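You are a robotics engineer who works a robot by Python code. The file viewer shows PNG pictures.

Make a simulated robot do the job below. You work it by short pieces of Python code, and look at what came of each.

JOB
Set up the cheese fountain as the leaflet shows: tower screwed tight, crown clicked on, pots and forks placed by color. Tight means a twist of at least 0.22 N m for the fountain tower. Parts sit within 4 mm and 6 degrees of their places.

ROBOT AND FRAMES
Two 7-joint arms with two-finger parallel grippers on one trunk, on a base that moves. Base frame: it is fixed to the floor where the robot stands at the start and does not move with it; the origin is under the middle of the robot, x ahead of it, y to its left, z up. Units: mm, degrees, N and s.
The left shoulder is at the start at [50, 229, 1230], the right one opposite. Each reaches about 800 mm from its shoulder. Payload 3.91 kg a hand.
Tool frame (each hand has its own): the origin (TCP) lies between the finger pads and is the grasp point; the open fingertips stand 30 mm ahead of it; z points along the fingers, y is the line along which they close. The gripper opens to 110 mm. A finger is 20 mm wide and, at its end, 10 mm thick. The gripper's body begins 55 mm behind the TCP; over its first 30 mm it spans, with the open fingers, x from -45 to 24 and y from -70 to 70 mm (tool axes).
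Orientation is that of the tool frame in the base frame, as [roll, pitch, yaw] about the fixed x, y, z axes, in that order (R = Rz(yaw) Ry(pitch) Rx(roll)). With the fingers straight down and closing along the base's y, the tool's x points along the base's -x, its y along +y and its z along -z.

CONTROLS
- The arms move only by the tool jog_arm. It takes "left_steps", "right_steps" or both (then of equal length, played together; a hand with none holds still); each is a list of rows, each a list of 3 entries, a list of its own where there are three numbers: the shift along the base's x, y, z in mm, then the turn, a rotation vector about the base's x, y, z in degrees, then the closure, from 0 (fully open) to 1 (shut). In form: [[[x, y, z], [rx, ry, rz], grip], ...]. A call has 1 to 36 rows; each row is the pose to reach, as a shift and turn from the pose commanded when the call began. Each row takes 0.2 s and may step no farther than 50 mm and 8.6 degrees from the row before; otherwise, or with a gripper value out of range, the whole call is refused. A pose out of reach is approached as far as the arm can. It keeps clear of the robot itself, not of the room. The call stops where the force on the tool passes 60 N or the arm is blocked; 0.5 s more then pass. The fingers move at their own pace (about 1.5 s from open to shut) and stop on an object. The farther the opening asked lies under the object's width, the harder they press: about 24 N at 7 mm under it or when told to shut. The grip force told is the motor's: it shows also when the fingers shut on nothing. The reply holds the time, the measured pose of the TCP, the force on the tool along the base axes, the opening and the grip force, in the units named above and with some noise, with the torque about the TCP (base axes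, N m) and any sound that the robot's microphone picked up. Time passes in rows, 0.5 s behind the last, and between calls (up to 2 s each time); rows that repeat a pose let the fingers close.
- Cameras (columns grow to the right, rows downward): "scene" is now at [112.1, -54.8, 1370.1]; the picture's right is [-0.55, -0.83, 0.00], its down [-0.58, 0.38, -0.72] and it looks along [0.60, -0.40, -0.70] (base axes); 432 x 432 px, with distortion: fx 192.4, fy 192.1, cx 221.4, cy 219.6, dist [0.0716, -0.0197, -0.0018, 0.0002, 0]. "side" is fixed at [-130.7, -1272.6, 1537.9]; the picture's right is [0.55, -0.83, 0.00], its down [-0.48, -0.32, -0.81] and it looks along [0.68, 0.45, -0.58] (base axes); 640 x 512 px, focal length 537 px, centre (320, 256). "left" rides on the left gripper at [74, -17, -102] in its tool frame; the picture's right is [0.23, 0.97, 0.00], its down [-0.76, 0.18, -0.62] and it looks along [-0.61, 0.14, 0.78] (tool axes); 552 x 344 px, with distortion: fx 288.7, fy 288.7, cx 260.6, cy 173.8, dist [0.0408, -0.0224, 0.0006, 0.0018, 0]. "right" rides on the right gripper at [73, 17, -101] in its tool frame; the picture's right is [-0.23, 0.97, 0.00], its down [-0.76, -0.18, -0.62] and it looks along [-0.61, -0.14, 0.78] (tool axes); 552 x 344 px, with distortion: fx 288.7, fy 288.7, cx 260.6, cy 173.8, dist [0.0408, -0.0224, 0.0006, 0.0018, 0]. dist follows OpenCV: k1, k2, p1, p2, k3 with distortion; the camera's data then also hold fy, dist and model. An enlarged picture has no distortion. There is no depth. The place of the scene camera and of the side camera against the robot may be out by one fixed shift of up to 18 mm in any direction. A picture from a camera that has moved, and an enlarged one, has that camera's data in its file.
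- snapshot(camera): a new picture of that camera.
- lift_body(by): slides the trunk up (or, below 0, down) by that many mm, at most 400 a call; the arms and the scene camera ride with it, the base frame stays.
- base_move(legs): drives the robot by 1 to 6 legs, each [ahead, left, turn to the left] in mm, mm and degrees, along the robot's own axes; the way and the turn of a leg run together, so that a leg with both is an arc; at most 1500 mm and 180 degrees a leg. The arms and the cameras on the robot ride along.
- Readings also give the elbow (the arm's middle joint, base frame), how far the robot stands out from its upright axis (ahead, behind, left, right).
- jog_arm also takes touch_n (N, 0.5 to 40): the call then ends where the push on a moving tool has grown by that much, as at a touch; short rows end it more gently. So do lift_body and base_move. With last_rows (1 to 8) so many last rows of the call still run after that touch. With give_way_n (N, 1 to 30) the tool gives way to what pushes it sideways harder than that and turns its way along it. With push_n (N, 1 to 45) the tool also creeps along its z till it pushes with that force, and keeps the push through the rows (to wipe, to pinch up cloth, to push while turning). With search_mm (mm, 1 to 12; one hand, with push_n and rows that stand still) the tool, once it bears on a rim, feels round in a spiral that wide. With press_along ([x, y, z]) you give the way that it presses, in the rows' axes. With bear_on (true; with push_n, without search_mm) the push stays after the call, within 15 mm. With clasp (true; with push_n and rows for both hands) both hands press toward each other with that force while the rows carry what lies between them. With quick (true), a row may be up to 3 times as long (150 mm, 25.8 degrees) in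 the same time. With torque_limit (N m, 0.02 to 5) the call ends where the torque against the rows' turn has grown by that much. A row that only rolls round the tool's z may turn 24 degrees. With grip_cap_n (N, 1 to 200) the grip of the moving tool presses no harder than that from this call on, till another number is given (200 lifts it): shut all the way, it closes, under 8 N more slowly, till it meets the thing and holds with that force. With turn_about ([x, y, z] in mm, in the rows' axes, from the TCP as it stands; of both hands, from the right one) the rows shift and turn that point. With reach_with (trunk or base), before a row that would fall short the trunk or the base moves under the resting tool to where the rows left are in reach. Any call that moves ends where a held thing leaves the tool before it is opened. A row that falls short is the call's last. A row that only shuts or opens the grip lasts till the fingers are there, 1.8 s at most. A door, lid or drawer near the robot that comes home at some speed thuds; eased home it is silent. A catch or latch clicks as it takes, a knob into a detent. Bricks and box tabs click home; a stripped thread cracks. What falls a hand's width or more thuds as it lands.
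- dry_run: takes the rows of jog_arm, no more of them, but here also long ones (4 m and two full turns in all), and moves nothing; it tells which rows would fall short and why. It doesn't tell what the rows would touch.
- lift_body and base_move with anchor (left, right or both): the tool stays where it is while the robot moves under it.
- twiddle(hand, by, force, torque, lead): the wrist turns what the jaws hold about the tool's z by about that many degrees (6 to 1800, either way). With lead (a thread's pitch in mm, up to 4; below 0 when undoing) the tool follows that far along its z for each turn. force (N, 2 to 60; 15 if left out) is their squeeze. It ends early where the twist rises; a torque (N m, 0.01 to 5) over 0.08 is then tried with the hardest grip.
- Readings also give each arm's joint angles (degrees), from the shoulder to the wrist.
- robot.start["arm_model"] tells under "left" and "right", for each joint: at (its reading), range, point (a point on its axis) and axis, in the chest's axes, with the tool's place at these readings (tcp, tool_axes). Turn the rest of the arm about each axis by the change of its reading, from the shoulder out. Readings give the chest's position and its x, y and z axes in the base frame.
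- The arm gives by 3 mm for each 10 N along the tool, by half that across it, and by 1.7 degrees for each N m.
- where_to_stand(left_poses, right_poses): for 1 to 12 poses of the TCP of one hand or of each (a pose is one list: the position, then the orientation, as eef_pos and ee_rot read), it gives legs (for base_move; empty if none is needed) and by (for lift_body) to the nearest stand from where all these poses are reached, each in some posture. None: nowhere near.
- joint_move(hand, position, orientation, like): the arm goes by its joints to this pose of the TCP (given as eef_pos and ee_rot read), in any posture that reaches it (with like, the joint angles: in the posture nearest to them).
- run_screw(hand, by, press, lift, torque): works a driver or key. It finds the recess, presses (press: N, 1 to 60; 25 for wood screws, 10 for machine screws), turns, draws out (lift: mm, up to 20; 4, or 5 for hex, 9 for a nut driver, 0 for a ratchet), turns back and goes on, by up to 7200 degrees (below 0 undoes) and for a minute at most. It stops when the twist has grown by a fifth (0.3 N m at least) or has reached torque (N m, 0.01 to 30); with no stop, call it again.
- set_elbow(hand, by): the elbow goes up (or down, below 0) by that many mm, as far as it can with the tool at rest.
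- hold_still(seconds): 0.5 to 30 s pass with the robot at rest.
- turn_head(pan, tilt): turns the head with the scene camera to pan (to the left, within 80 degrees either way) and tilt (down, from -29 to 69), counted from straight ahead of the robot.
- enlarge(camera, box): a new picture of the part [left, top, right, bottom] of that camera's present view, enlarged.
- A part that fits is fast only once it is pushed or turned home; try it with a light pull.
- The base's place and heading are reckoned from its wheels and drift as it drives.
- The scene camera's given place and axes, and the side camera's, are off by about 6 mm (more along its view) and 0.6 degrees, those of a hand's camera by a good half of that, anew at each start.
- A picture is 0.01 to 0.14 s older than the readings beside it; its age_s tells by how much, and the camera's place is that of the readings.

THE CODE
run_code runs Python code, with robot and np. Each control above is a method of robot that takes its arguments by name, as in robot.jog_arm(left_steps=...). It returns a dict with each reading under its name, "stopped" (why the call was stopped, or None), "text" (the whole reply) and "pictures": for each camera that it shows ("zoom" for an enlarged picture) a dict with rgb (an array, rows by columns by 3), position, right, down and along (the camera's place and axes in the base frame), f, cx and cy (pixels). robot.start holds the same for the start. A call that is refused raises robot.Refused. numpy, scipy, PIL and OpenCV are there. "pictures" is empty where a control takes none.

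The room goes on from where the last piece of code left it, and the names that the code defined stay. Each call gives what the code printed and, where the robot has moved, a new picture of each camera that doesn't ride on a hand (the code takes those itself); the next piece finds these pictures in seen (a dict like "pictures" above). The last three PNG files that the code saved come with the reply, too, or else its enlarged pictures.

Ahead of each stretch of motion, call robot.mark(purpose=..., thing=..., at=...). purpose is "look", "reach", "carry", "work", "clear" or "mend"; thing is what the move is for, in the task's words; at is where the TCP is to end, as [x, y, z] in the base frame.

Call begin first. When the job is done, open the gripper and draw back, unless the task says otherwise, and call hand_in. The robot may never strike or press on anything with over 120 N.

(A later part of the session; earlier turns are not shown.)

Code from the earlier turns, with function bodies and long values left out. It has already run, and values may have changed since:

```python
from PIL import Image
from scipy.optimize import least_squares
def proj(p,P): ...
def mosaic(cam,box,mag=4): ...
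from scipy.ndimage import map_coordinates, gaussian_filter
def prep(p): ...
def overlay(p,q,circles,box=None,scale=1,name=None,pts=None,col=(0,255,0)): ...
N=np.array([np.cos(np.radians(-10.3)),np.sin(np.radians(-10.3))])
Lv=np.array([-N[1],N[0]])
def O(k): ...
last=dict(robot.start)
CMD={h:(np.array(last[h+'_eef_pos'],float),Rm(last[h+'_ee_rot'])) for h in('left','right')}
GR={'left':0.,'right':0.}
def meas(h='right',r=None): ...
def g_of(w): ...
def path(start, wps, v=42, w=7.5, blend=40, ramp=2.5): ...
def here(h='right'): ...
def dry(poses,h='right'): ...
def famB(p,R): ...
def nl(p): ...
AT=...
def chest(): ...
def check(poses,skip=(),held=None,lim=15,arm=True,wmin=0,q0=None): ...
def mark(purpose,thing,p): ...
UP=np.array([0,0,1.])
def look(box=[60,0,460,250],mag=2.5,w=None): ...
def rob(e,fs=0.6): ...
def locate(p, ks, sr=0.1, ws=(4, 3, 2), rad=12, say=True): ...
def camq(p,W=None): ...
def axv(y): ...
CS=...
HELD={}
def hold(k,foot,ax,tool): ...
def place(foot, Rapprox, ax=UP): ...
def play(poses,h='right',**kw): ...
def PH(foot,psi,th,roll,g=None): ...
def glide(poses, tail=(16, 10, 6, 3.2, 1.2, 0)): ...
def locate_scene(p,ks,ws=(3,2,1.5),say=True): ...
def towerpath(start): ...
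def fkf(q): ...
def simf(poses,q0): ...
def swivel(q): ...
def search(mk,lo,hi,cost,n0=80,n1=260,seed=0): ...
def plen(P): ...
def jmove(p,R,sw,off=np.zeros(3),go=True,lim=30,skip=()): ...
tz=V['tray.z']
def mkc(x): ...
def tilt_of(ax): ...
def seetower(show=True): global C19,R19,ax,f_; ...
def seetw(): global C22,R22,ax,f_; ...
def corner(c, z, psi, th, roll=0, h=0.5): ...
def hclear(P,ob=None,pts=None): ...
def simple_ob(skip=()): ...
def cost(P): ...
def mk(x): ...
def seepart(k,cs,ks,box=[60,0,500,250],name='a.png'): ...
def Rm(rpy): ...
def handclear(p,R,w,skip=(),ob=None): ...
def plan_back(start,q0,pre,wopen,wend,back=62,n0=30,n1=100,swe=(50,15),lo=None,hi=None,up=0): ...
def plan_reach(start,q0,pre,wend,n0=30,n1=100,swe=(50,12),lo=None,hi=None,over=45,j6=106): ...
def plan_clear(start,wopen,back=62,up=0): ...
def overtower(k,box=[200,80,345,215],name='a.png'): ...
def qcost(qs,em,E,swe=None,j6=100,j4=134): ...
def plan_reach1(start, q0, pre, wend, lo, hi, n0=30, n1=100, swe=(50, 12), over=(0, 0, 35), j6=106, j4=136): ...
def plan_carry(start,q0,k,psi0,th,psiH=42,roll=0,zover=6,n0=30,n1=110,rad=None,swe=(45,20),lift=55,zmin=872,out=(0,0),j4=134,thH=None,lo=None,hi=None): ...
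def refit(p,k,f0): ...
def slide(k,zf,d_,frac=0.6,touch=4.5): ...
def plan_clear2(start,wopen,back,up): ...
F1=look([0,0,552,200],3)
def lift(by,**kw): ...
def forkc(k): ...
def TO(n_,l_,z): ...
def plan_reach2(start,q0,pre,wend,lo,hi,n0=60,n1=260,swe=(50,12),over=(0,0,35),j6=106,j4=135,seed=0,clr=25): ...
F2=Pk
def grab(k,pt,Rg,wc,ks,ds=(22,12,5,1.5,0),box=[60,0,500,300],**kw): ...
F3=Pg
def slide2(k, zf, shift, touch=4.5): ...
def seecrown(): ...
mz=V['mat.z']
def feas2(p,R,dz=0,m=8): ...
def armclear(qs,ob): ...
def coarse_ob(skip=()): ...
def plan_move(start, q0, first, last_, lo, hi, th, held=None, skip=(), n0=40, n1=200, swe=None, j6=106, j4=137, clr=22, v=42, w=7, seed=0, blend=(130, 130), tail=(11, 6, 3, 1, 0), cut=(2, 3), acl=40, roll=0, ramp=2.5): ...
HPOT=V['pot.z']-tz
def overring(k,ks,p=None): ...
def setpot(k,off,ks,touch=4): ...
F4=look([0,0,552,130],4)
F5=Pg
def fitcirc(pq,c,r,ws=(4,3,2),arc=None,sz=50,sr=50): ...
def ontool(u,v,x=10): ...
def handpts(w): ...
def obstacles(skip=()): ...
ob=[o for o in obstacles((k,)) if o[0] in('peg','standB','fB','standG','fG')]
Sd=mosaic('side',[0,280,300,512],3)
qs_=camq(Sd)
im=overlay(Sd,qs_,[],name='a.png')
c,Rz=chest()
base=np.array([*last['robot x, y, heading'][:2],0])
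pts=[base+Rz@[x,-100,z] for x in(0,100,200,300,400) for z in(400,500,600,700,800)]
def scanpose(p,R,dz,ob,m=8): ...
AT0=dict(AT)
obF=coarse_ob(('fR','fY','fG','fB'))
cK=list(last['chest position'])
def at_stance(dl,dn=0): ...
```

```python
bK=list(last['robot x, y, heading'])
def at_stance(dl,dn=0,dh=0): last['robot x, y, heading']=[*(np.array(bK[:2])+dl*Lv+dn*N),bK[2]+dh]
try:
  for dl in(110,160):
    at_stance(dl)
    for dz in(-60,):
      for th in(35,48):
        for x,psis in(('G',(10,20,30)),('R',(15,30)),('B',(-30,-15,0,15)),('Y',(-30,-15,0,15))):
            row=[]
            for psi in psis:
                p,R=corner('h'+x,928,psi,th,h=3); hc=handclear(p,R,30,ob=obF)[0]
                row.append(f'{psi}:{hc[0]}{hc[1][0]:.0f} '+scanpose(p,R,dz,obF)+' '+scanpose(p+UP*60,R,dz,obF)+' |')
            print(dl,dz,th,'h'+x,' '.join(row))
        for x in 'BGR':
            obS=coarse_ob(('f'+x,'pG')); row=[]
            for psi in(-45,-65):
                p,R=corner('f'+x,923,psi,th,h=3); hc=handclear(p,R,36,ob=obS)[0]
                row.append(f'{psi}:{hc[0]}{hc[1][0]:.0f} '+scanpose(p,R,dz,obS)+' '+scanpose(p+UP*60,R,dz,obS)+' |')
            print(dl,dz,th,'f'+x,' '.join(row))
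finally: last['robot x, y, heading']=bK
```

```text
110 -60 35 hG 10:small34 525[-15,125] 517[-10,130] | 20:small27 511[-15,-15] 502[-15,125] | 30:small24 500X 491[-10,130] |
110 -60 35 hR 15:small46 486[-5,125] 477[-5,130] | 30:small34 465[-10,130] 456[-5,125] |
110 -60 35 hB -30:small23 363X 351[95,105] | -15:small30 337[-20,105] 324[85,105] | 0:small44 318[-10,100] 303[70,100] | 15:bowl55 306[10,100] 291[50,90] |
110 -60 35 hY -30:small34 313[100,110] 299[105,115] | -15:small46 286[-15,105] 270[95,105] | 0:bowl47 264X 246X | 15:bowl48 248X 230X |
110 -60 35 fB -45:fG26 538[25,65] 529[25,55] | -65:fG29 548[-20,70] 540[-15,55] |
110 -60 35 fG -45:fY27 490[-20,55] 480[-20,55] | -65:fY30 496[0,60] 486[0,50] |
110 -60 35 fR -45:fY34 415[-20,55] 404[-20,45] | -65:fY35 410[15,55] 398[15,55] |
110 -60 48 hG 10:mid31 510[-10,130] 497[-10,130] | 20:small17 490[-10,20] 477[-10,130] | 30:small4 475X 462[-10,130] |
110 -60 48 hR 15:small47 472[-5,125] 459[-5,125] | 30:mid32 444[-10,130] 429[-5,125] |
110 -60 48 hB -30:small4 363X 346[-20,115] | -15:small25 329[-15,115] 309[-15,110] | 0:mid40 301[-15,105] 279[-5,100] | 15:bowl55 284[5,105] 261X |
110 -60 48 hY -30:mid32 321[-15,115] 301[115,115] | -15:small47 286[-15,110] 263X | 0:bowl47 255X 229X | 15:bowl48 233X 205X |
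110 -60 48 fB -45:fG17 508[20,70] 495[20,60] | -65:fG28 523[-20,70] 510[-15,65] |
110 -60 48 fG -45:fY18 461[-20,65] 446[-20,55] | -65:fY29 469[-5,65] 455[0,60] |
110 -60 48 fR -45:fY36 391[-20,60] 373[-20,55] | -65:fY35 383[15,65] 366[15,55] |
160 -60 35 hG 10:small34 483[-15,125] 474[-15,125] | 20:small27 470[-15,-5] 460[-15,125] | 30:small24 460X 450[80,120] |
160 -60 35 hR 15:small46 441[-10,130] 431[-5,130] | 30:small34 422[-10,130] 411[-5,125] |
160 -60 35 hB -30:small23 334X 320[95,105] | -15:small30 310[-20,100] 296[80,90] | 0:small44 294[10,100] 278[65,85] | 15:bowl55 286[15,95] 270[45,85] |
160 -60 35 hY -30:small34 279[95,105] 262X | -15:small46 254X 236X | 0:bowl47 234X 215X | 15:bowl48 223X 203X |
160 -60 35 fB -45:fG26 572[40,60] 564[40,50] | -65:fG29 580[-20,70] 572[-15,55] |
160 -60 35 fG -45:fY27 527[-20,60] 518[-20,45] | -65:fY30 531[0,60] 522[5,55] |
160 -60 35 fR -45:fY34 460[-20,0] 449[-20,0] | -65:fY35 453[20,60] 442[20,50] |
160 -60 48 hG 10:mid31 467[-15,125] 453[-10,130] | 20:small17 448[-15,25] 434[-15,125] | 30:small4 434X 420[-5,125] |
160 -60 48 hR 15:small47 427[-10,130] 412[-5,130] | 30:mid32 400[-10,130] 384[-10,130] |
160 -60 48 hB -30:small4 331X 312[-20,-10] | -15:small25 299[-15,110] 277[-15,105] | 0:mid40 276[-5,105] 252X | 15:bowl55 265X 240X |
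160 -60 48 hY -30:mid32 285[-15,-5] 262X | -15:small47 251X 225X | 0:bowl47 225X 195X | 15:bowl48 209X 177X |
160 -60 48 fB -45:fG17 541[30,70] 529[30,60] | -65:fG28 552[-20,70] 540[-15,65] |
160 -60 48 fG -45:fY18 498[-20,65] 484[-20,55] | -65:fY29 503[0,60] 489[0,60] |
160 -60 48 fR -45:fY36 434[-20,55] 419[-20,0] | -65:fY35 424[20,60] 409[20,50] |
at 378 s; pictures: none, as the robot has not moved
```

```python
k='pG'; psi0,th0=-95,48; DZ=165
pg,Rg=corner(k,tz+28,psi0,th0,h=1.5)
pre=pg-58*Rg[:,2]
for d in(58,40,25,12,0): print(d,handclear(pg-d*Rg[:,2],Rg,54,ob=ob),feas2(pg-d*Rg[:,2],Rg,-DZ))
print([handclear(pre+UP*z,Rg,54,ob=ob)[0] for z in(0,30,60,90)])
Pc=plan_clear(here(),62,back=42,up=6); q1=simf(Pc,last['right_joint angles'])[0][-1]; print(q1,swivel(q1))
ge=g_of(54)
P,qe=plan_move(Pc[-1],q1,[],[(pre+UP*DZ,Rg,ge)],[580,-620,900,-20,25,700,-900,940,-80,30],[720,-480,1000,25,45,880,-680,1080,-10,48],th0,swe=(35,15),tail=(16,8,3,0),clr=30,cut=(1,2),j4=134,w=7.5)
check(Pc+P,lim=30); t_=dry(Pc+P)
cK=list(last['chest position']); last['chest position']=[cK[0],cK[1],cK[2]-DZ]
try:
    Pa=[(pg-d*Rg[:,2],Rg,ge) for d in(58,45,30,15,5,0)]
    check(Pa,q0=qe,skip=(k,)); qs,em,E=simf(Pa,qe); print(qs.round(0),E[-1].round(),nl(E[-1]),em)
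finally: last['chest position']=cK
```

```text
58 [('fB', (25.1, 'fing')), ('standB', (34.8, 'fing'))] (np.float64(559.5535113987122), (-20, 100))
40 [('fB', (14.6, 'fing')), ('standB', (18.0, 'fing'))] (np.float64(563.5885665743228), (-20, 105))
25 [('standB', (6.3, 'fing')), ('fB', (7.5, 'fing'))] (np.float64(567.3655693221018), (-20, 105))
12 [('standB', (3.6, 'fing')), ('fB', (7.1, 'fing'))] (np.float64(570.9376123657468), (-20, 110))
0 [('standB', (3.6, 'fing')), ('fB', (4.5, 'fing'))] (np.float64(574.4763273773899), (-20, 115))
[('fB', (25.1, 'fing')), ('fB', (21.3, 'fing')), ('fB', (21.3, 'fing')), ('fB', (32.2, 'fing'))]
[   0.68   17.22  -31.57  121.35  -12.29  -99.77 -118.35] 19.102267809165856
search 17.0 [ 584. -480.  923.   16.   26.  880. -841.  946.  -55.   47.]
path 22 [   9.   60.   37.   55.  -12. -105.  -95.] sw 37.0 [ -12.   17.  -30.   55.  -12. -106. -119.] [  9.  60.  38. 124.  -6. -99. -95.] 1.0
clear: fing-rB 5.6@0.0, fing-pB 6.5@0.0, fing-rG 19.4@0.0, fing-table 20.4@0.0
joints end [   9.   60.   37.   55.  -12. -105.  -95.] min [ -12.   17.  -32.   55.  -12. -106. -119.] max [  9.  60.  38. 125.  -6. -91. -95.] err 0.2
27 rows: every row is in reach
clear: fing-standB 3.6@0.89, fing-fB 4.5@0.89
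joints end [  5.  60.  41.  48. -12. -96. -94.] min [   5.   60.   37.   48.  -12. -105.  -95.] max [  9.  60.  41.  55. -12. -96. -94.] err 0.2
[[   9.   60.   37.   55.  -12. -105.  -95.]
 [   8.   60.   38.   54.  -12. -103.  -95.]
 [   7.   60.   39.   52.  -12. -101.  -95.]
 [   6.   60.   40.   50.  -12.  -99.  -95.]
 [   5.   60.   41.   48.  -12.  -97.  -94.]
 [   5.   60.   41.   47.  -12.  -96.  -94.]] [ 461. -988.  970.] [ 620.65 -895.16] 0.09282415127456875
at 378 s; pictures: scene, side
```

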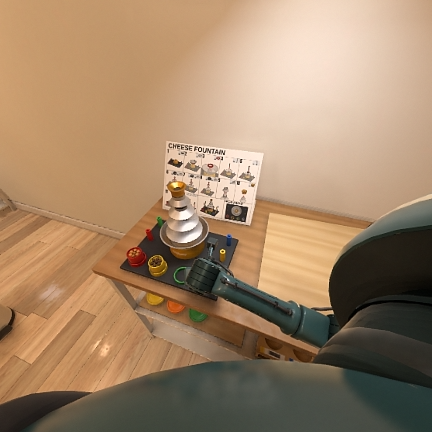

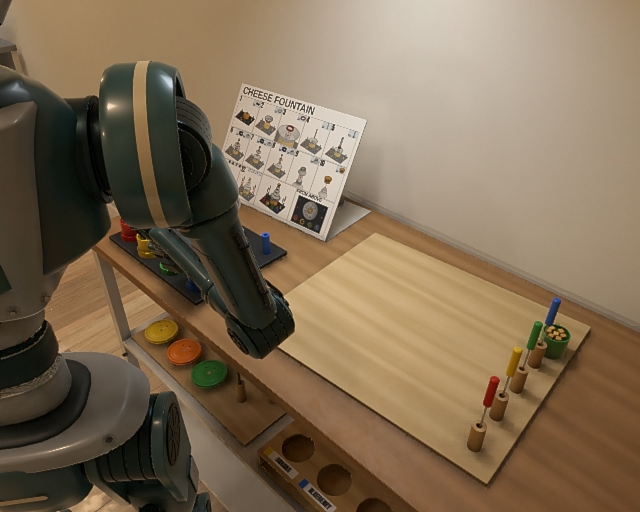

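```python
mark('clear','blue pot',Pc[-1][0]); r=play(Pc)
mark('reach','green pot',pg); r=play(P)
print(meas()[0]-CMD['right'][0])
if np.linalg.norm(meas()[0]-CMD['right'][0])<5:
    r=lift(-DZ); print(last['stands out'])
    Pk,fk_=seepart(k,CS[k],['pG','stB','stG'],box=[0,0,552,300]); F7=Pk
```

```text
t 379.4 stop: None | eef_pos=[456.1, -550.5, 908.7] ee_rot=[179.2, -30.0, 13.1] wrist_force=[0.7, 0.8, 0.0] ft_torque=[-0.01, 0.02, 0.01] width=62.3 grip_force=0.1 joint angles=[1.3, 16.9, -32.3, 120.9, -12.8, -100.4, -117.7] elbow=[324.7, -852.1, 978.5] chest z 1277.5 
t 384.2 stop: None | eef_pos=[728.3, -1158.4, 1069.7] ee_rot=[179.8, -47.8, -103.9] wrist_force=[-0.3, 0.7, 0.4] ft_torque=[-0.03, 0.0, 0.0] width=53.8 grip_force=0.1 joint angles=[7.8, 60.5, 36.7, 55.9, -10.7, -106.3, -94.7] elbow=[469.3, -982.0, 1136.1] chest z 1276.9 
[1.04 1.6  1.5 ]
t 386.8 stop: None | eef_pos=[729.3, -1158.9, 904.2] ee_rot=[179.8, -47.8, -103.9] wrist_force=[0.1, 0.5, -0.3] ft_torque=[0.0, 0.0, 0.06] width=53.8 grip_force=0.0 joint angles=[9.0, 59.9, 37.4, 55.7, -12.5, -106.0, -95.6] elbow=[472.6, -983.3, 973.1] chest z 1112.7 
read-cmd [2.04 1.1  1.  ]
[433.0, 295.0, 601.0, 857.0]
tool [  728.98 -1159.98   904.57] minus cmd [1.72 0.01 1.37] [ 0.23  0.17 -0.12]
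located: off [ 0.51  0.12 -0.3  -0.02 -0.15 -0.04] sd [0.08 0.1  0.17 0.06 0.05 0.04] res 0.23 n 251 tool [  729.49 -1159.86   904.28]
located-read [ 0.19 -0.96  0.08] located-cmd [2.23 0.13 1.07] [ 0.2   0.02 -0.16]
part: foot [  713.43 -1215.58   808.76] tilt [ 0.01 -0.  ] sd [0.06 0.09 0.15 0.05 0.05] res 0.13 n 144
pG moved [-0.04 -0.06 -0.13]
at 387 s; pictures: scene, side, a.png
```

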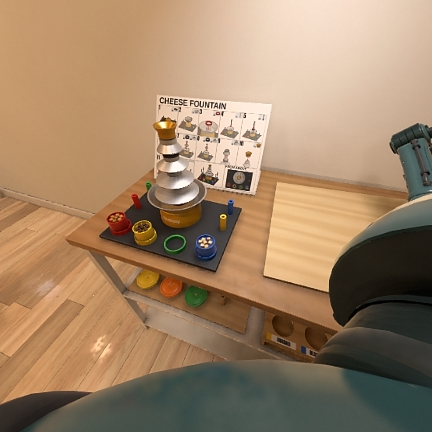

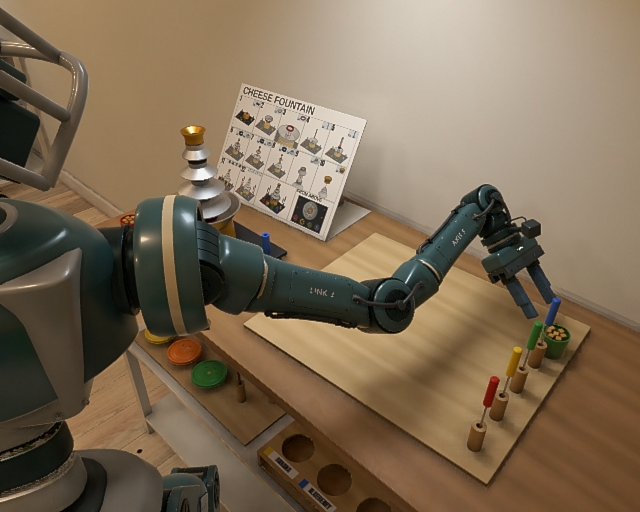

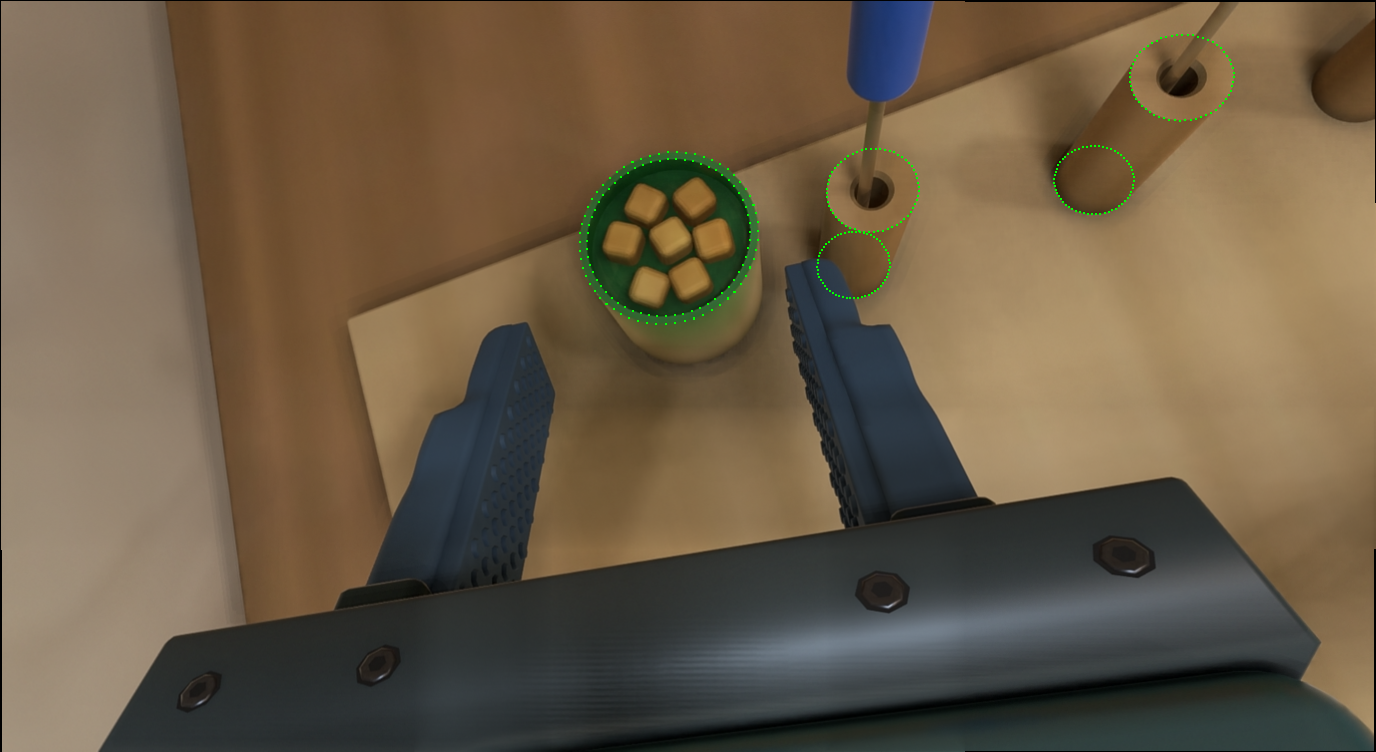

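```python
pq=[(F,F['q']) for F in(F2,F3,F4,F7)]
Sd=mosaic('side',[455,285,585,460],6); Sd['st']='S0'; Sd['wf']=1.5
yh=fitcirc(pq,np.r_[O('fB')-0.8*N,904.5],7.0,ws=(10,6,4,2))
ims=[]
for F in(F2,F3,F4,F7):
    u=proj(F['q'],yh[:3])[0]; ims.append(overlay(F,F['q'],[(yh[:3],yh[3]),(np.r_[O('fB'),904],7.5)][:1],box=[u[0]-130,u[1]-130,u[0]+130,u[1]+130],scale=1.2))
im=Image.new('RGB',(312*4,312))
for i,a in enumerate(ims): im.paste(a,(312*i,0))
im.save('a.png'); print(nl(np.r_[O('fB'),0]))
```

```text
circle [  666.08 -1202.63   905.92     6.48] nl [  856.66 -1074.78] res 0.42 [34, 22, 36, 42]
[  858.68 -1075.12]
at 387 s; pictures: a.png
```

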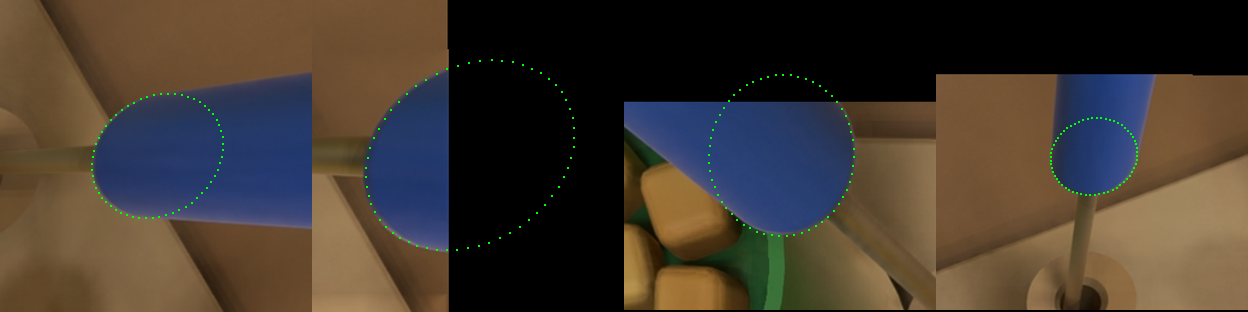

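```python
CMD['right']=(CMD['right'][0]+[1.9,0.2,0.9],CMD['right'][1])
P=[(pg-d*Rg[:,2],Rg,ge) for d in(54,46,36,26,16,8,3,0)]+[(pg,Rg,g_of(38))]
r=play(P,touch_n=3)
Pg=look([0,0,552,300]); locate(Pg,['stB','stG'],0.08,rad=10); print('located-cmd',Pg['tool'][0]-CMD['right'][0])
f,ax=refit(Pg,k,AT[k]); print('moved',f+HPOT*(ax-UP)-AT[k])
```

```text
t 390.2 stop: None | eef_pos=[715.0, -1201.3, 863.8] ee_rot=[179.8, -47.8, -103.9] wrist_force=[0.2, 0.1, 0.6] ft_torque=[0.0, 0.02, 0.01] width=46.6 grip_force=21.4 joint angles=[3.5, 58.9, 42.9, 49.6, -12.0, -97.0, -94.9] elbow=[458.1, -992.5, 963.1] chest z 1112.7 
tool [  716.25 -1201.51   864.01] minus cmd [-0.62  0.32 -0.38] [ 0.21  0.02 -0.02]
located: off [-0.1  -0.01 -0.17  0.02 -0.06 -0.09] sd [0.09 0.09 0.21 0.06 0.06 0.04] res 0.28 n 138 tool [  716.14 -1201.52   863.84]
located-cmd [-0.73  0.31 -0.55]
part: foot [  712.76 -1215.42   808.53] tilt [-0.07 -0.11] sd [0.39 0.48 0.3  0.55 0.52] res 0.14 n 108
moved [-0.79  0.15 -0.35]
at 390 s; pictures: scene, side, b.png
```

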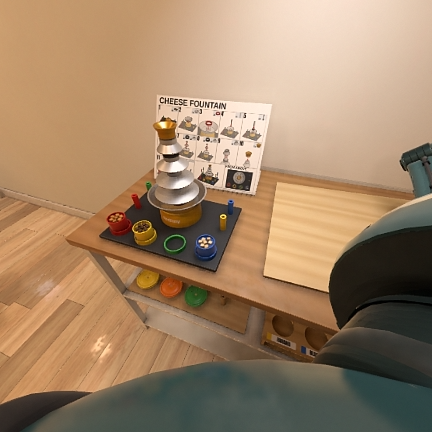

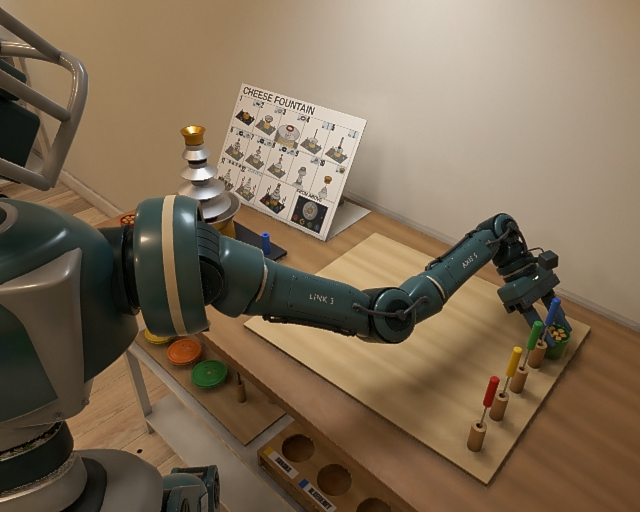

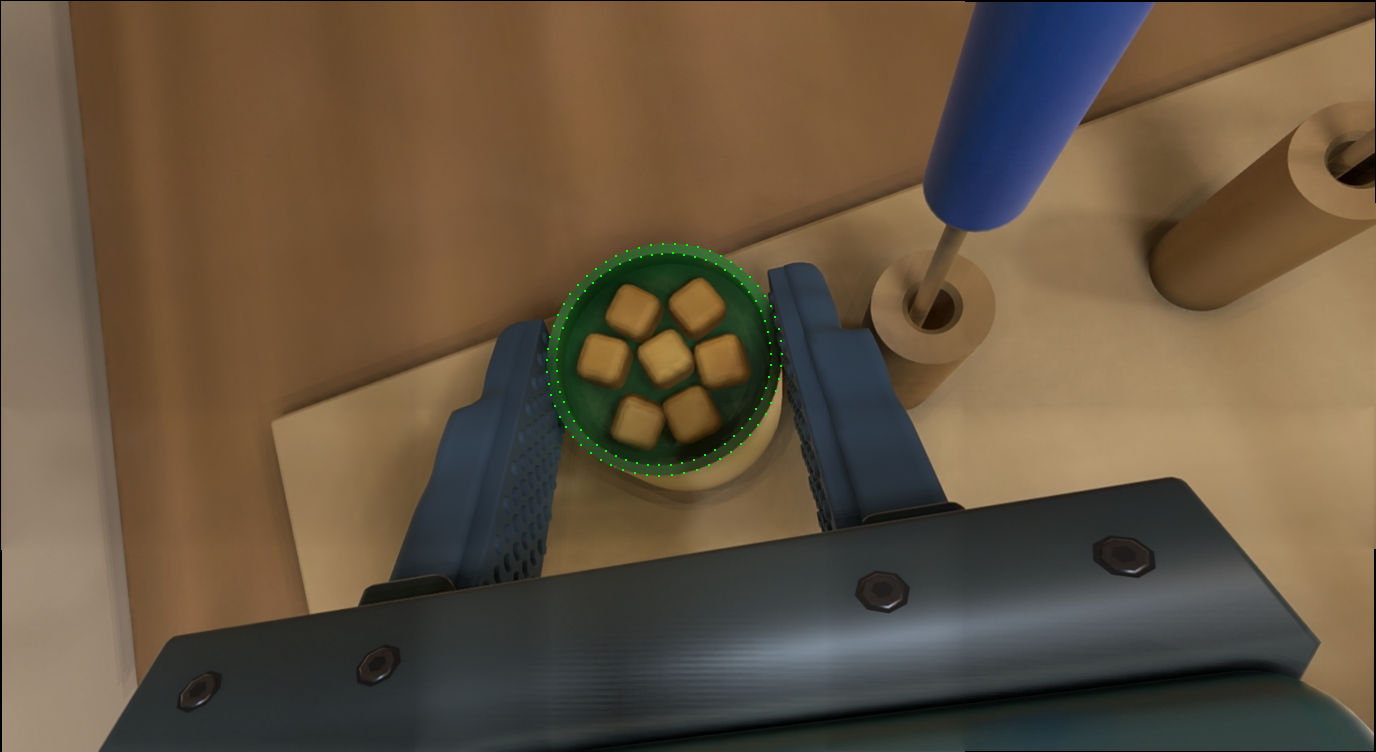

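```python
F8=Pg
f=f+HPOT*(ax-UP); hold(k,f,UP,Pg['tool']); print(HELD['foot'])
gh=GR['right']; p0,R0,_=here(); psiR=18
last_=[PH([*(O('rG')-8*N-6*Lv),mz+78],psiR,th0,0,gh),PH([*O('rG'),mz+20],psiR,th0,0,gh)]
for ps in(5,15,25,35): 
    p,R,_=PH([*O('rG'),mz],ps,th0,0,gh); print(ps,handclear(p,R,58,('rG',)),feas2(p,R),feas2(p+UP*60,R),feas2(p,R,165))
first=[(p0-55*R0[:,2]+TO(2,0,0),R0,gh)]
P,qe=plan_move(here(),last['right_joint angles'],first,last_,[720,-900,860,-80,540,-600,890,-10],[880,-680,940,0,660,-470,940,30],th0,held=HELD['pts'],v=36,w=6,j4=136,cut=(5,4),clr=25)
check(P,held=HELD['pts'],lim=25,wmin=47)
cK=list(last['chest position']); last['chest position']=[cK[0],cK[1],cK[2]+160]
try:
    st=(first[0][0]+UP*160,R0,gh); q1=simf(path(here(),first),last['right_joint angles'])[0][-1] if False else None
    last['chest position']=cK; q1=simf(path(here(),first),last['right_joint angles'])[0][-1]; last['chest position']=[cK[0],cK[1],cK[2]+160]
    P2,qe2=plan_move(st,q1,[],last_,[700,-900,890,-80,540,-600,890,-10],[880,-680,1010,0,660,-470,950,30],th0,held=HELD['pts'],v=36,w=6,j4=136,cut=(1,4),clr=25)
    check(P2,held=HELD['pts'],lim=25,wmin=47,q0=q1)
finally: last['chest position']=cK
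```

```text
[-31.37  -0.01  47.74]
5 [('rB', (23.1, 'fing')), ('pB', (23.8, 'fing'))] (np.float64(389.25878463011384), (-5, 130)) (np.float64(375.7871879186598), (110, 130)) (np.float64(465.8218287429606), (-15, 125))
15 [('pB', (19.6, 'fing')), ('rB', (24.4, 'fing'))] (np.float64(364.35755187273145), (-5, 130)) (np.float64(349.9286138611574), (105, 130)) (np.float64(445.2235397285424), (-15, 120))
25 [('pB', (16.5, 'fing')), ('pY', (27.2, 'fing'))] (np.float64(341.4030524703706), (-10, 130)) (np.float64(325.9595886428062), (-5, 130)) (np.float64(426.6422611015104), (-20, 120))
35 [('pB', (15.0, 'fing')), ('pY', (29.3, 'fing'))] (np.float64(321.57969104105445), (-10, 130)) (np.float64(305.13457175836504), (-5, 130)) (np.float64(410.9514234210447), (-20, 120))
search 139.7 [ 877. -680.  940.    0.  660. -470.  940.   16.]
path 37 [  37.   16.  -54.  117.  -11. -121. -104.] sw 40.0 [  -4.   15.  -54.   49.  -12. -132. -131.] [ 43.  60.  41. 136.  20. -97. -95.] 0.8
clear: held-rG 4.8@0.99, held-table 5.0@0.0, fing-standB 7.4@0.0, fing-fB 10.8@0.0, held-standB 18.4@0.0, held-fB 21.8@0.0, held-bowl 23.1@0.84, arm-table 44.9@0.27
joints end [  83.   26. -102.  117.   40. -109.  -55.] min [  -4.   26. -102.   49.  -12. -114. -131.] max [ 90.  63.  41. 136.  47. -97. -55.] err 0.2
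search 21.0 [ 880. -834.  891.  -57.  660. -581.  894.   -8.]
path 30 [  11.    8.  -43.  100.  -33.  -91. -106.] sw 17.0 [ -12.    8.  -43.   56.  -33. -106. -111.] [ 12.  59.  38. 127. -12. -91. -96.] 0.5
clear: held-rG 4.8@0.99, held-table 20.0@0.99
joints end [  11.    8.  -43.  100.  -33.  -91. -106.] min [ -12.    8.  -43.   56.  -33. -106. -111.] max [ 12.  59.  38. 127. -11. -91. -96.] err 0.2
at 390 s; pictures: none, as the robot has not moved
```

```python
Pr=path(here(),first,v=20,ramp=2); check(Pr,held=HELD['pts'],wmin=47)
mark('carry','green pot',place([*O('rG'),mz],P2[-1][1])[0]); r=play(Pr)
if last['right_width']>44:
    r=lift(160)
    qs,em,E=simf(P2,last['right_joint angles']); print(qs.min(0).round(),qs.max(0).round(),em,E[:,2].min())
    if np.linalg.norm(meas()[0]-CMD['right'][0])<4 and qs[:,5].min()>-111 and 'every row' in dry(P2):
        r=play(P2)
        Pq,d_=overring(k,['b2','basebot','hY','hYb'])
```

```text
clear: held-table 3.2@0.0, fing-standB 7.3@0.0, fing-fB 9.5@0.0
joints end [  10.   60.   36.   54.  -12. -104.  -95.] min [   5.   60.   36.   48.  -12. -104.  -95.] max [ 10.  60.  41.  54. -12. -97. -95.] err 0.1
t 391.6 stop: None | eef_pos=[727.1, -1162.0, 901.4] ee_rot=[179.8, -47.8, -103.9] wrist_force=[-0.7, -0.1, -1.3] ft_torque=[0.0, 0.01, 0.01] width=46.8 grip_force=21.0 joint angles=[7.9, 59.7, 38.0, 55.9, -12.2, -105.7, -95.3] elbow=[470.3, -981.0, 967.9] chest z 1112.7 
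t 394.1 stop: None | eef_pos=[728.3, -1161.3, 1059.7] ee_rot=[179.8, -47.8, -103.9] wrist_force=[-0.3, -0.4, -1.4] ft_torque=[0.02, 0.01, 0.0] width=46.8 grip_force=20.9 joint angles=[8.3, 59.6, 38.1, 55.7, -12.6, -105.6, -95.5] elbow=[470.1, -981.3, 1128.6] chest z 1272.6 
read-cmd [-0.4   1.17 -1.5 ]
[ -12.    8.  -43.   56.  -33. -106. -111.] [ 12.  59.  38. 127. -12. -91. -96.] 0.5465434960991203 972.2123157678325
30 rows: every row is in reach
t 400.3 stop: None | eef_pos=[471.8, -459.7, 888.6] ee_rot=[179.6, -47.6, 9.0] wrist_force=[-0.2, -0.2, -1.5] ft_torque=[-0.02, -0.01, 0.0] width=46.8 grip_force=21.3 joint angles=[10.1, 5.9, -41.7, 99.1, -35.1, -90.5, -106.9] elbow=[315.6, -776.7, 971.5] chest z 1273.0 
tool [ 472.73 -458.78  888.4 ] minus cmd [-0.28  1.96 -0.72] [-0.21  0.09 -0.31]
located: off [-1.06 -1.13 -0.44 -0.02 -0.07 -0.  ] sd [0.15 0.18 0.22 0.07 0.06 0.05] res 0.36 n 86 tool [ 471.67 -459.91  887.96]
part: foot [ 485.69 -457.97  832.9 ] tilt [-0.19 -0.01] sd [0.24 0.21 0.2  0.26 0.28] res 0.15 n 108
pot-ring [-1.41  0.52 19.08] slip [-0.06 -0.01  0.26] loc-cmd [-1.34  0.83 -1.16] read-cmd [-1.21  1.03 -0.52]
at 400 s; pictures: scene, side, a.png
```

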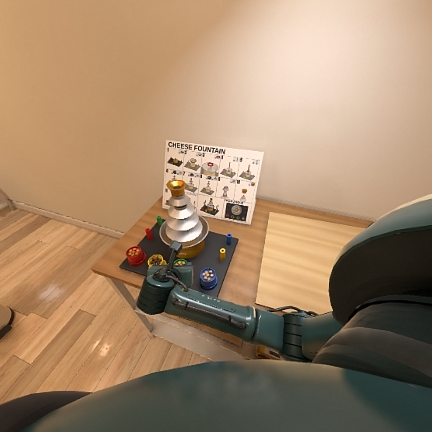

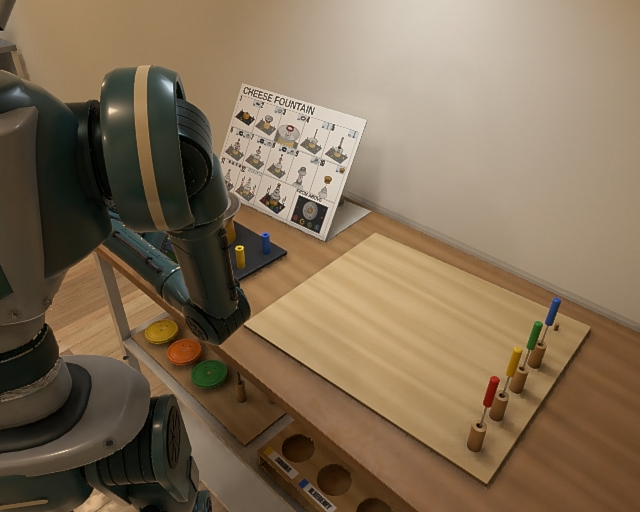

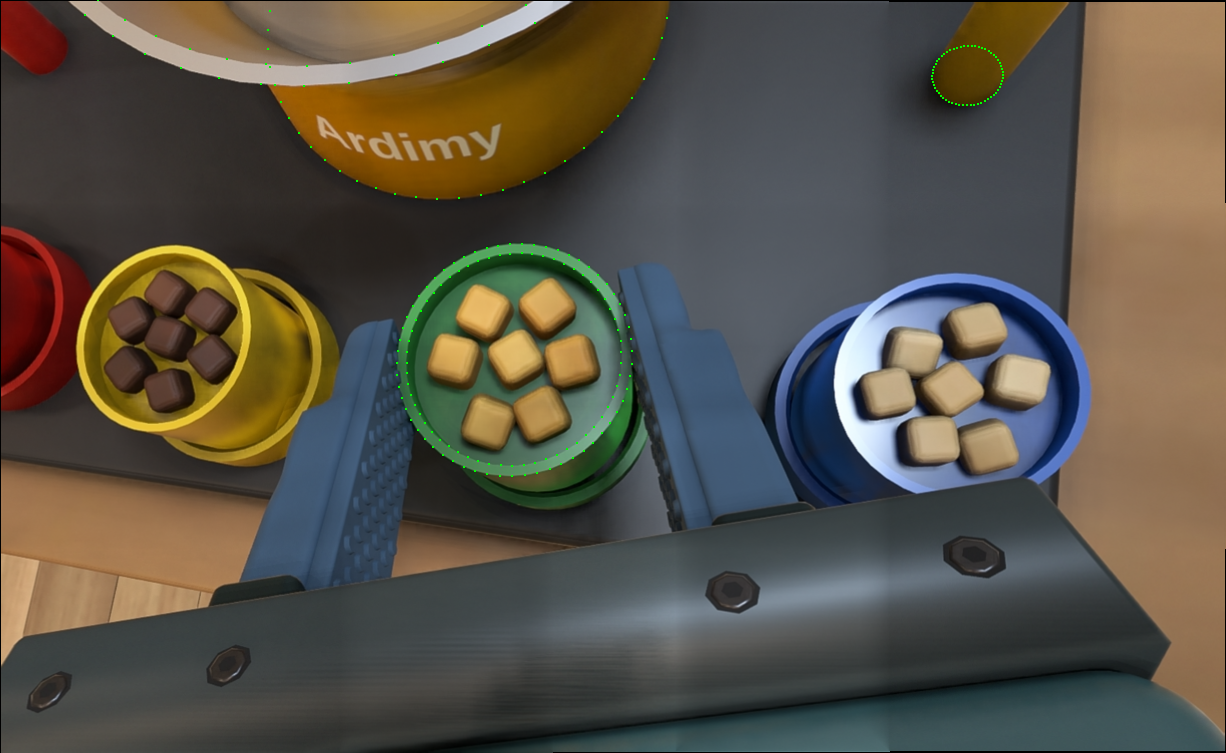

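```python
Pq,d_=setpot(k,np.array([-1.1,0.5,-0.8]),['b2','basebot','hYb','hRb'])
```

```text
t 402.7 stop: stopped in row 8 (right hand): the force on the tool changed by as much as was asked; the commanded pose now lies on the row's line, as far along as the tool got | eef_pos=[472.0, -459.0, 868.7] ee_rot=[180.0, -47.9, 8.7] wrist_force=[-0.5, 1.1, 0.1] ft_torque=[-0.02, 0.02, 0.0] width=46.8 grip_force=21.2 joint angles=[9.6, 6.1, -42.1, 96.0, -35.6, -87.7, -104.4] elbow=[315.1, -780.0, 971.8] chest z 1273.0 
  off by [-1.01  1.73  2.58] 0.37
tool [ 472.4  -459.51  869.66] minus cmd [-0.61  1.23  0.96] [-0.11 -0.21 -0.4 ]
located: off [-0.24 -0.51 -0.54 -0.02 -0.03  0.01] sd [0.11 0.23 0.18 0.06 0.05 0.05] res 0.29 n 88 tool [ 472.16 -460.02  869.12]
part: foot [ 486.43 -458.01  814.13] tilt [-0.1  -0.28] sd [0.24 0.21 0.2  0.26 0.28] res 0.13 n 108
pot-ring [-0.67  0.48  0.32] slip [-0.07 -0.02  0.26] loc-cmd [-0.85  0.72  0.42] read-cmd [-1.01  1.73  0.  ]
at 403 s; pictures: scene, side, a.png
```

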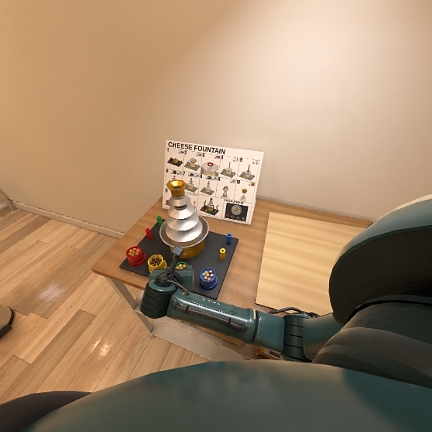

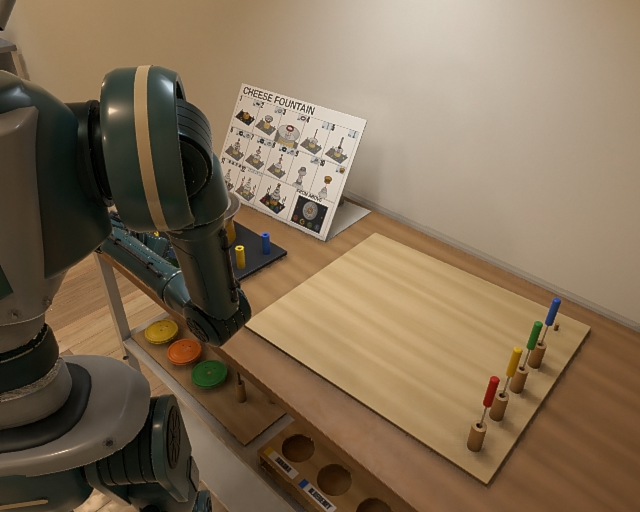

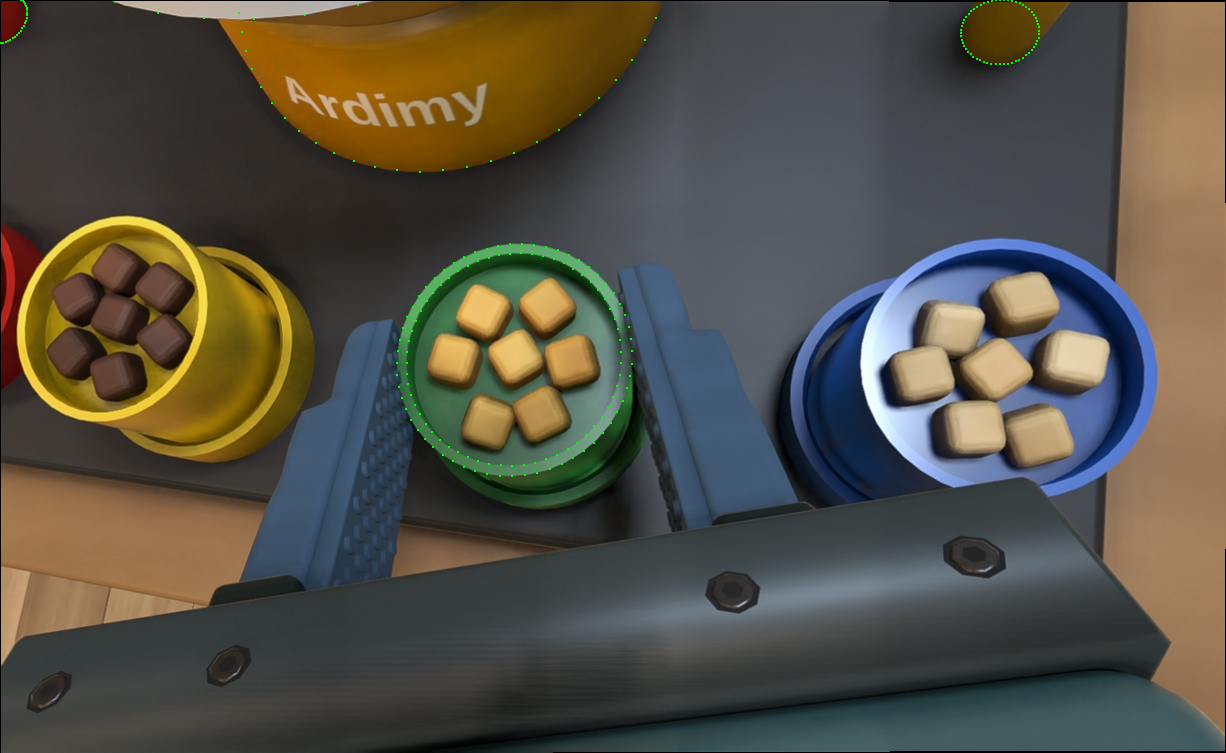

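```python
CMD['right']=(CMD['right'][0]+[-0.6,0.5,0.2],CMD['right'][1])
AT['pG']=np.r_[O('rG')+d_[:2],mz]
def cyledges(p,q,c,ax,ss,r,w):
    g=prep(p); out=[]; Hh,Ww=g.shape[1:]
    for s in ss:
        X=c+ax*s; v=X-q['position']; e=np.cross(ax,v); e/=np.linalg.norm(e)
        for sg in(-1,1):
            u=proj(q,X+sg*r*e)[0]; n=proj(q,X+sg*(r+0.5)*e)[0]-u; t=proj(q,X+ax+sg*r*e)[0]-u; t/=np.linalg.norm(t); n=n-t*(n@t); n/=np.linalg.norm(n)
            if not(w+3<u[0]<Ww-w-3 and w+3<u[1]<Hh-w-3): continue
            if 'mask' in p and p['mask'][int(u[1]),int(u[0])]: continue
            d=np.arange(-w-1,w+1.01,0.5); pr=0
            for a in(-2,0,2): U=u+a*t+d[:,None]*n; pr=pr+np.stack([map_coordinates(ch,[U[:,1],U[:,0]],order=1) for ch in g])
            gr=np.linalg.norm(pr[:,2:]-pr[:,:-2],axis=0); i=gr.argmax()
            if 0<i<len(gr)-1:
                o=0.5*(gr[i-1]-gr[i+1])/(gr[i-1]-2*gr[i]+gr[i+1]-1e-9); out.append((s,sg,*(u+(d[i+1]+o*0.5)*n),*n))
    return np.array(out)
def cylres(q,c,ax,r,E):
    X=c+E[:,:1]*ax; e=np.cross(ax,X-q['position']); e/=np.linalg.norm(e,axis=1)[:,None]
    return ((proj(q,X+E[:,1:2]*r*e)-E[:,2:4])*E[:,4:6]).sum(1)
def fitfork(pq,c,tilt,segs,ws=(6,4,2),st=3,sp=5,say=True):
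    # c: point on the axis (its height stays); segs: (from, to, radius) along the axis
    y=np.r_[c[:2],tilt].astype(float); y0=y.copy()
    for w in ws:
        cc,ax=np.r_[y[:2],c[2]],axv(y[2:]); ob=[(q,r,cyledges(p,q,cc,ax,np.arange(a,b,1.5),r,min(w,0.9*r*q['f']/np.linalg.norm(cc-q['position'])))) for p,q in pq for a,b,r in segs]; ob=[o for o in ob if len(o[2])]
        ee=lambda y:np.concatenate([cylres(q,np.r_[y[:2],c[2]],axv(y[2:]),r,E) for q,r,E in ob])
        s=least_squares(lambda y:np.r_[rob(ee(y),max(0.7,w/4)),(y[2:]-y0[2:])/st,(y[:2]-y0[:2])/sp],y); y=s.x
    sd=np.sqrt(np.diag(np.linalg.pinv(s.jac.T@s.jac)))
    if say: print('fork',y.round(2),'sd',sd.round(2),'res',round(float(np.median(np.abs(ee(y)))),2),[(len(E),round(float(np.median(cylres(q,np.r_[y[:2],c[2]],axv(y[2:]),r,E))),1)) for q,r,E in ob])
    return np.r_[y[:2],c[2]],axv(y[2:])
print([k_ for k_ in F8 if k_ not in('rgb',)])
Sd=mosaic('side',[455,285,585,460],6); Sd['st']='S0'; SF=Sd
FK={}
views={'B':(F2,F4,F7,F8),'G':(F4,F5,F7,F8),'Y':(F4,F1),'R':(F1,)}
for x in 'BGYR':
    c=np.r_[O('st'+x)+3.4*N-1.3*Lv,906]; ax0=np.r_[0.04*N-0.012*Lv,1]
    FK[x]=fitfork([(SF,camq(SF))]+[(F,F['q']) for F in views[x]],c,tilt_of(ax0),[(-42,-10,1.9),(4,44,6.5)],ws=(9,6,4,2.5),st=1)
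    print(x,nl(FK[x][0])-nl(O('st'+x)),np.degrees([FK[x][1][:2]@N,FK[x][1][:2]@Lv]))
cc=[(FK[x][0]+s*FK[x][1],r,FK[x][1]) for x in 'RYGB' for s,r in((0,6.5),(48.5,6.5),(-47,1.9))]
overlay(SF,camq(SF),cc,name='a.png'); overlay(F8,F8['q'],cc,name='b.png')
```

```text
['position', 'right', 'down', 'along', 'f', 'cx', 'cy', 'cam', 'mask', 'ws', 'g', 'q', 'tool']
fork [  670.76 -1202.66     0.75     2.16] sd [4.11 0.33 0.13 1.  ] res 0.46 [(44, 1.5), (54, 0.3)]
B [ 8.06 -0.58] [ 2.25 -0.4 ]
fork [  598.7  -1194.48     1.41     2.27] sd [3.92 0.35 0.14 0.99] res 0.49 [(44, 1.3), (54, 0.4)]
G [10.11  0.12] [ 2.46 -1.04]
fork [  526.07 -1186.72     0.85     2.25] sd [3.83 0.46 0.16 0.99] res 0.46 [(41, 0.5), (54, 0.5)]
Y [12.24  0.88] [ 2.35 -0.49]
fork [  448.69 -1178.94     1.35     2.26] sd [3.27 0.45 0.16 0.99] res 0.38 [(42, 0.7), (54, 0.1)]
R [9.84 0.69] [ 2.44 -0.99]
at 403 s; pictures: a.png, b.png
```

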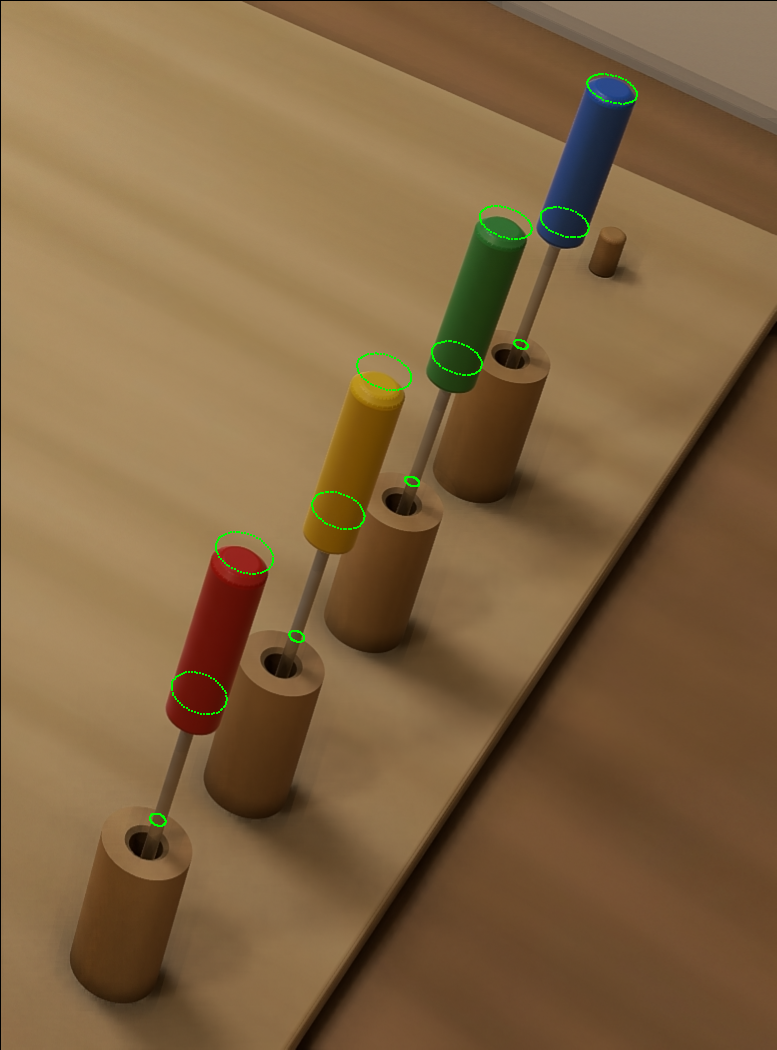

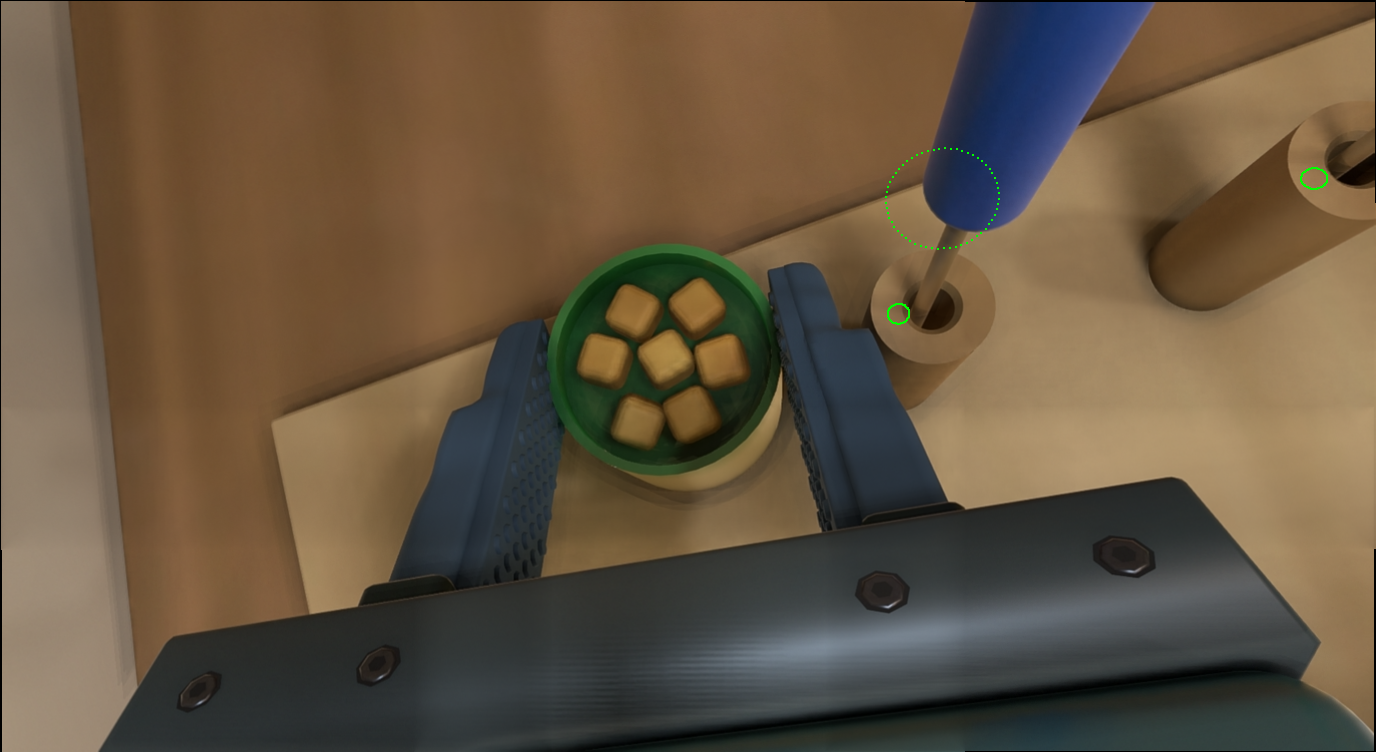

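```python
def cyledges(p,q,c,ax,ss,r,w):
    g=prep(p); out=[]; Hh,Ww=g.shape[1:]
    for s in ss:
        X=c+ax*s; v=X-q['position']; e=np.cross(ax,v); e/=np.linalg.norm(e)
        if v@q['along']<15: continue
        for sg in(-1,1):
            u=proj(q,X+sg*r*e)[0]; n=proj(q,X+sg*(r+0.5)*e)[0]-u; t=proj(q,X+ax+sg*r*e)[0]-u; t/=np.linalg.norm(t); n=n-t*(n@t); n/=np.linalg.norm(n)
            if not(w+6<u[0]<Ww-w-6 and w+6<u[1]<Hh-w-6): continue
            if 'mask' in p and not p['mask'][int(u[1]),int(u[0])]: continue
            d=np.arange(-w-1,w+1.01,0.5); pr=0
            for a in(-2,0,2): U=u+a*t+d[:,None]*n; pr=pr+np.stack([map_coordinates(ch,[U[:,1],U[:,0]],order=1) for ch in g])
            gr=np.linalg.norm(pr[:,2:]-pr[:,:-2],axis=0); i=gr.argmax()
            if 0<i<len(gr)-1:
                o=0.5*(gr[i-1]-gr[i+1])/(gr[i-1]-2*gr[i]+gr[i+1]-1e-9); out.append((s,sg,*(u+(d[i+1]+o*0.5)*n),*n))
    return np.array(out)
for x in 'BGYR':
    c=np.r_[O('st'+x)+3.4*N-1.3*Lv,906]; ax0=np.r_[0.04*N-0.012*Lv,1]
    FK[x]=fitfork([(SF,camq(SF))]+[(F,F['q']) for F in views[x]],c,tilt_of(ax0),[(-44,-12,1.8),(4,44,6.5)],ws=(9,6,4,2.5),st=1,sp=2)
    print(x,nl(FK[x][0])-nl(O('st'+x)),np.degrees([FK[x][1][:2]@N,FK[x][1][:2]@Lv]))
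cc=[(FK[x][0]+s*FK[x][1],r,FK[x][1]) for x in 'RYGB' for s,r in((0,6.5),(48.5,6.5),(-47,1.8))]
overlay(SF,camq(SF),cc,name='a.png'); overlay(F4,F4['q'],cc,name='b.png',scale=0.7)
```

```text
fork [  666.01 -1202.7      1.21     1.45] sd [0.03 0.03 0.06 0.07] res 0.74 [(44, 1.0), (54, 0.0), (39, 1.7), (26, 0.3), (26, 0.1), (10, -0.3), (43, 1.5), (16, 0.1), (35, 1.4), (35, -0.2)]
B [ 3.37 -1.36] [ 1.62 -0.96]
fork [  591.35 -1195.39     0.93     1.98] sd [0.06 0.05 0.11 0.13] res 0.8 [(44, 1.2), (54, 0.6), (37, 1.2), (6, -0.2), (15, -0.2), (25, 1.0), (1, 2.6)]
G [ 3.   -1.92] [ 2.1  -0.61]
fork [  515.89 -1187.76     0.89     2.35] sd [0.31 0.08 0.14 0.57] res 0.83 [(44, 1.2), (54, 1.0), (22, 0.0)]
Y [ 2.35 -1.73] [ 2.46 -0.51]
fork [  442.26 -1180.08     0.92     2.19] sd [0.28 0.07 0.12 0.47] res 0.53 [(44, 1.1), (54, 0.5), (23, 0.4)]
R [ 3.67 -1.44] [ 2.31 -0.57]
at 403 s; pictures: a.png, b.png
```

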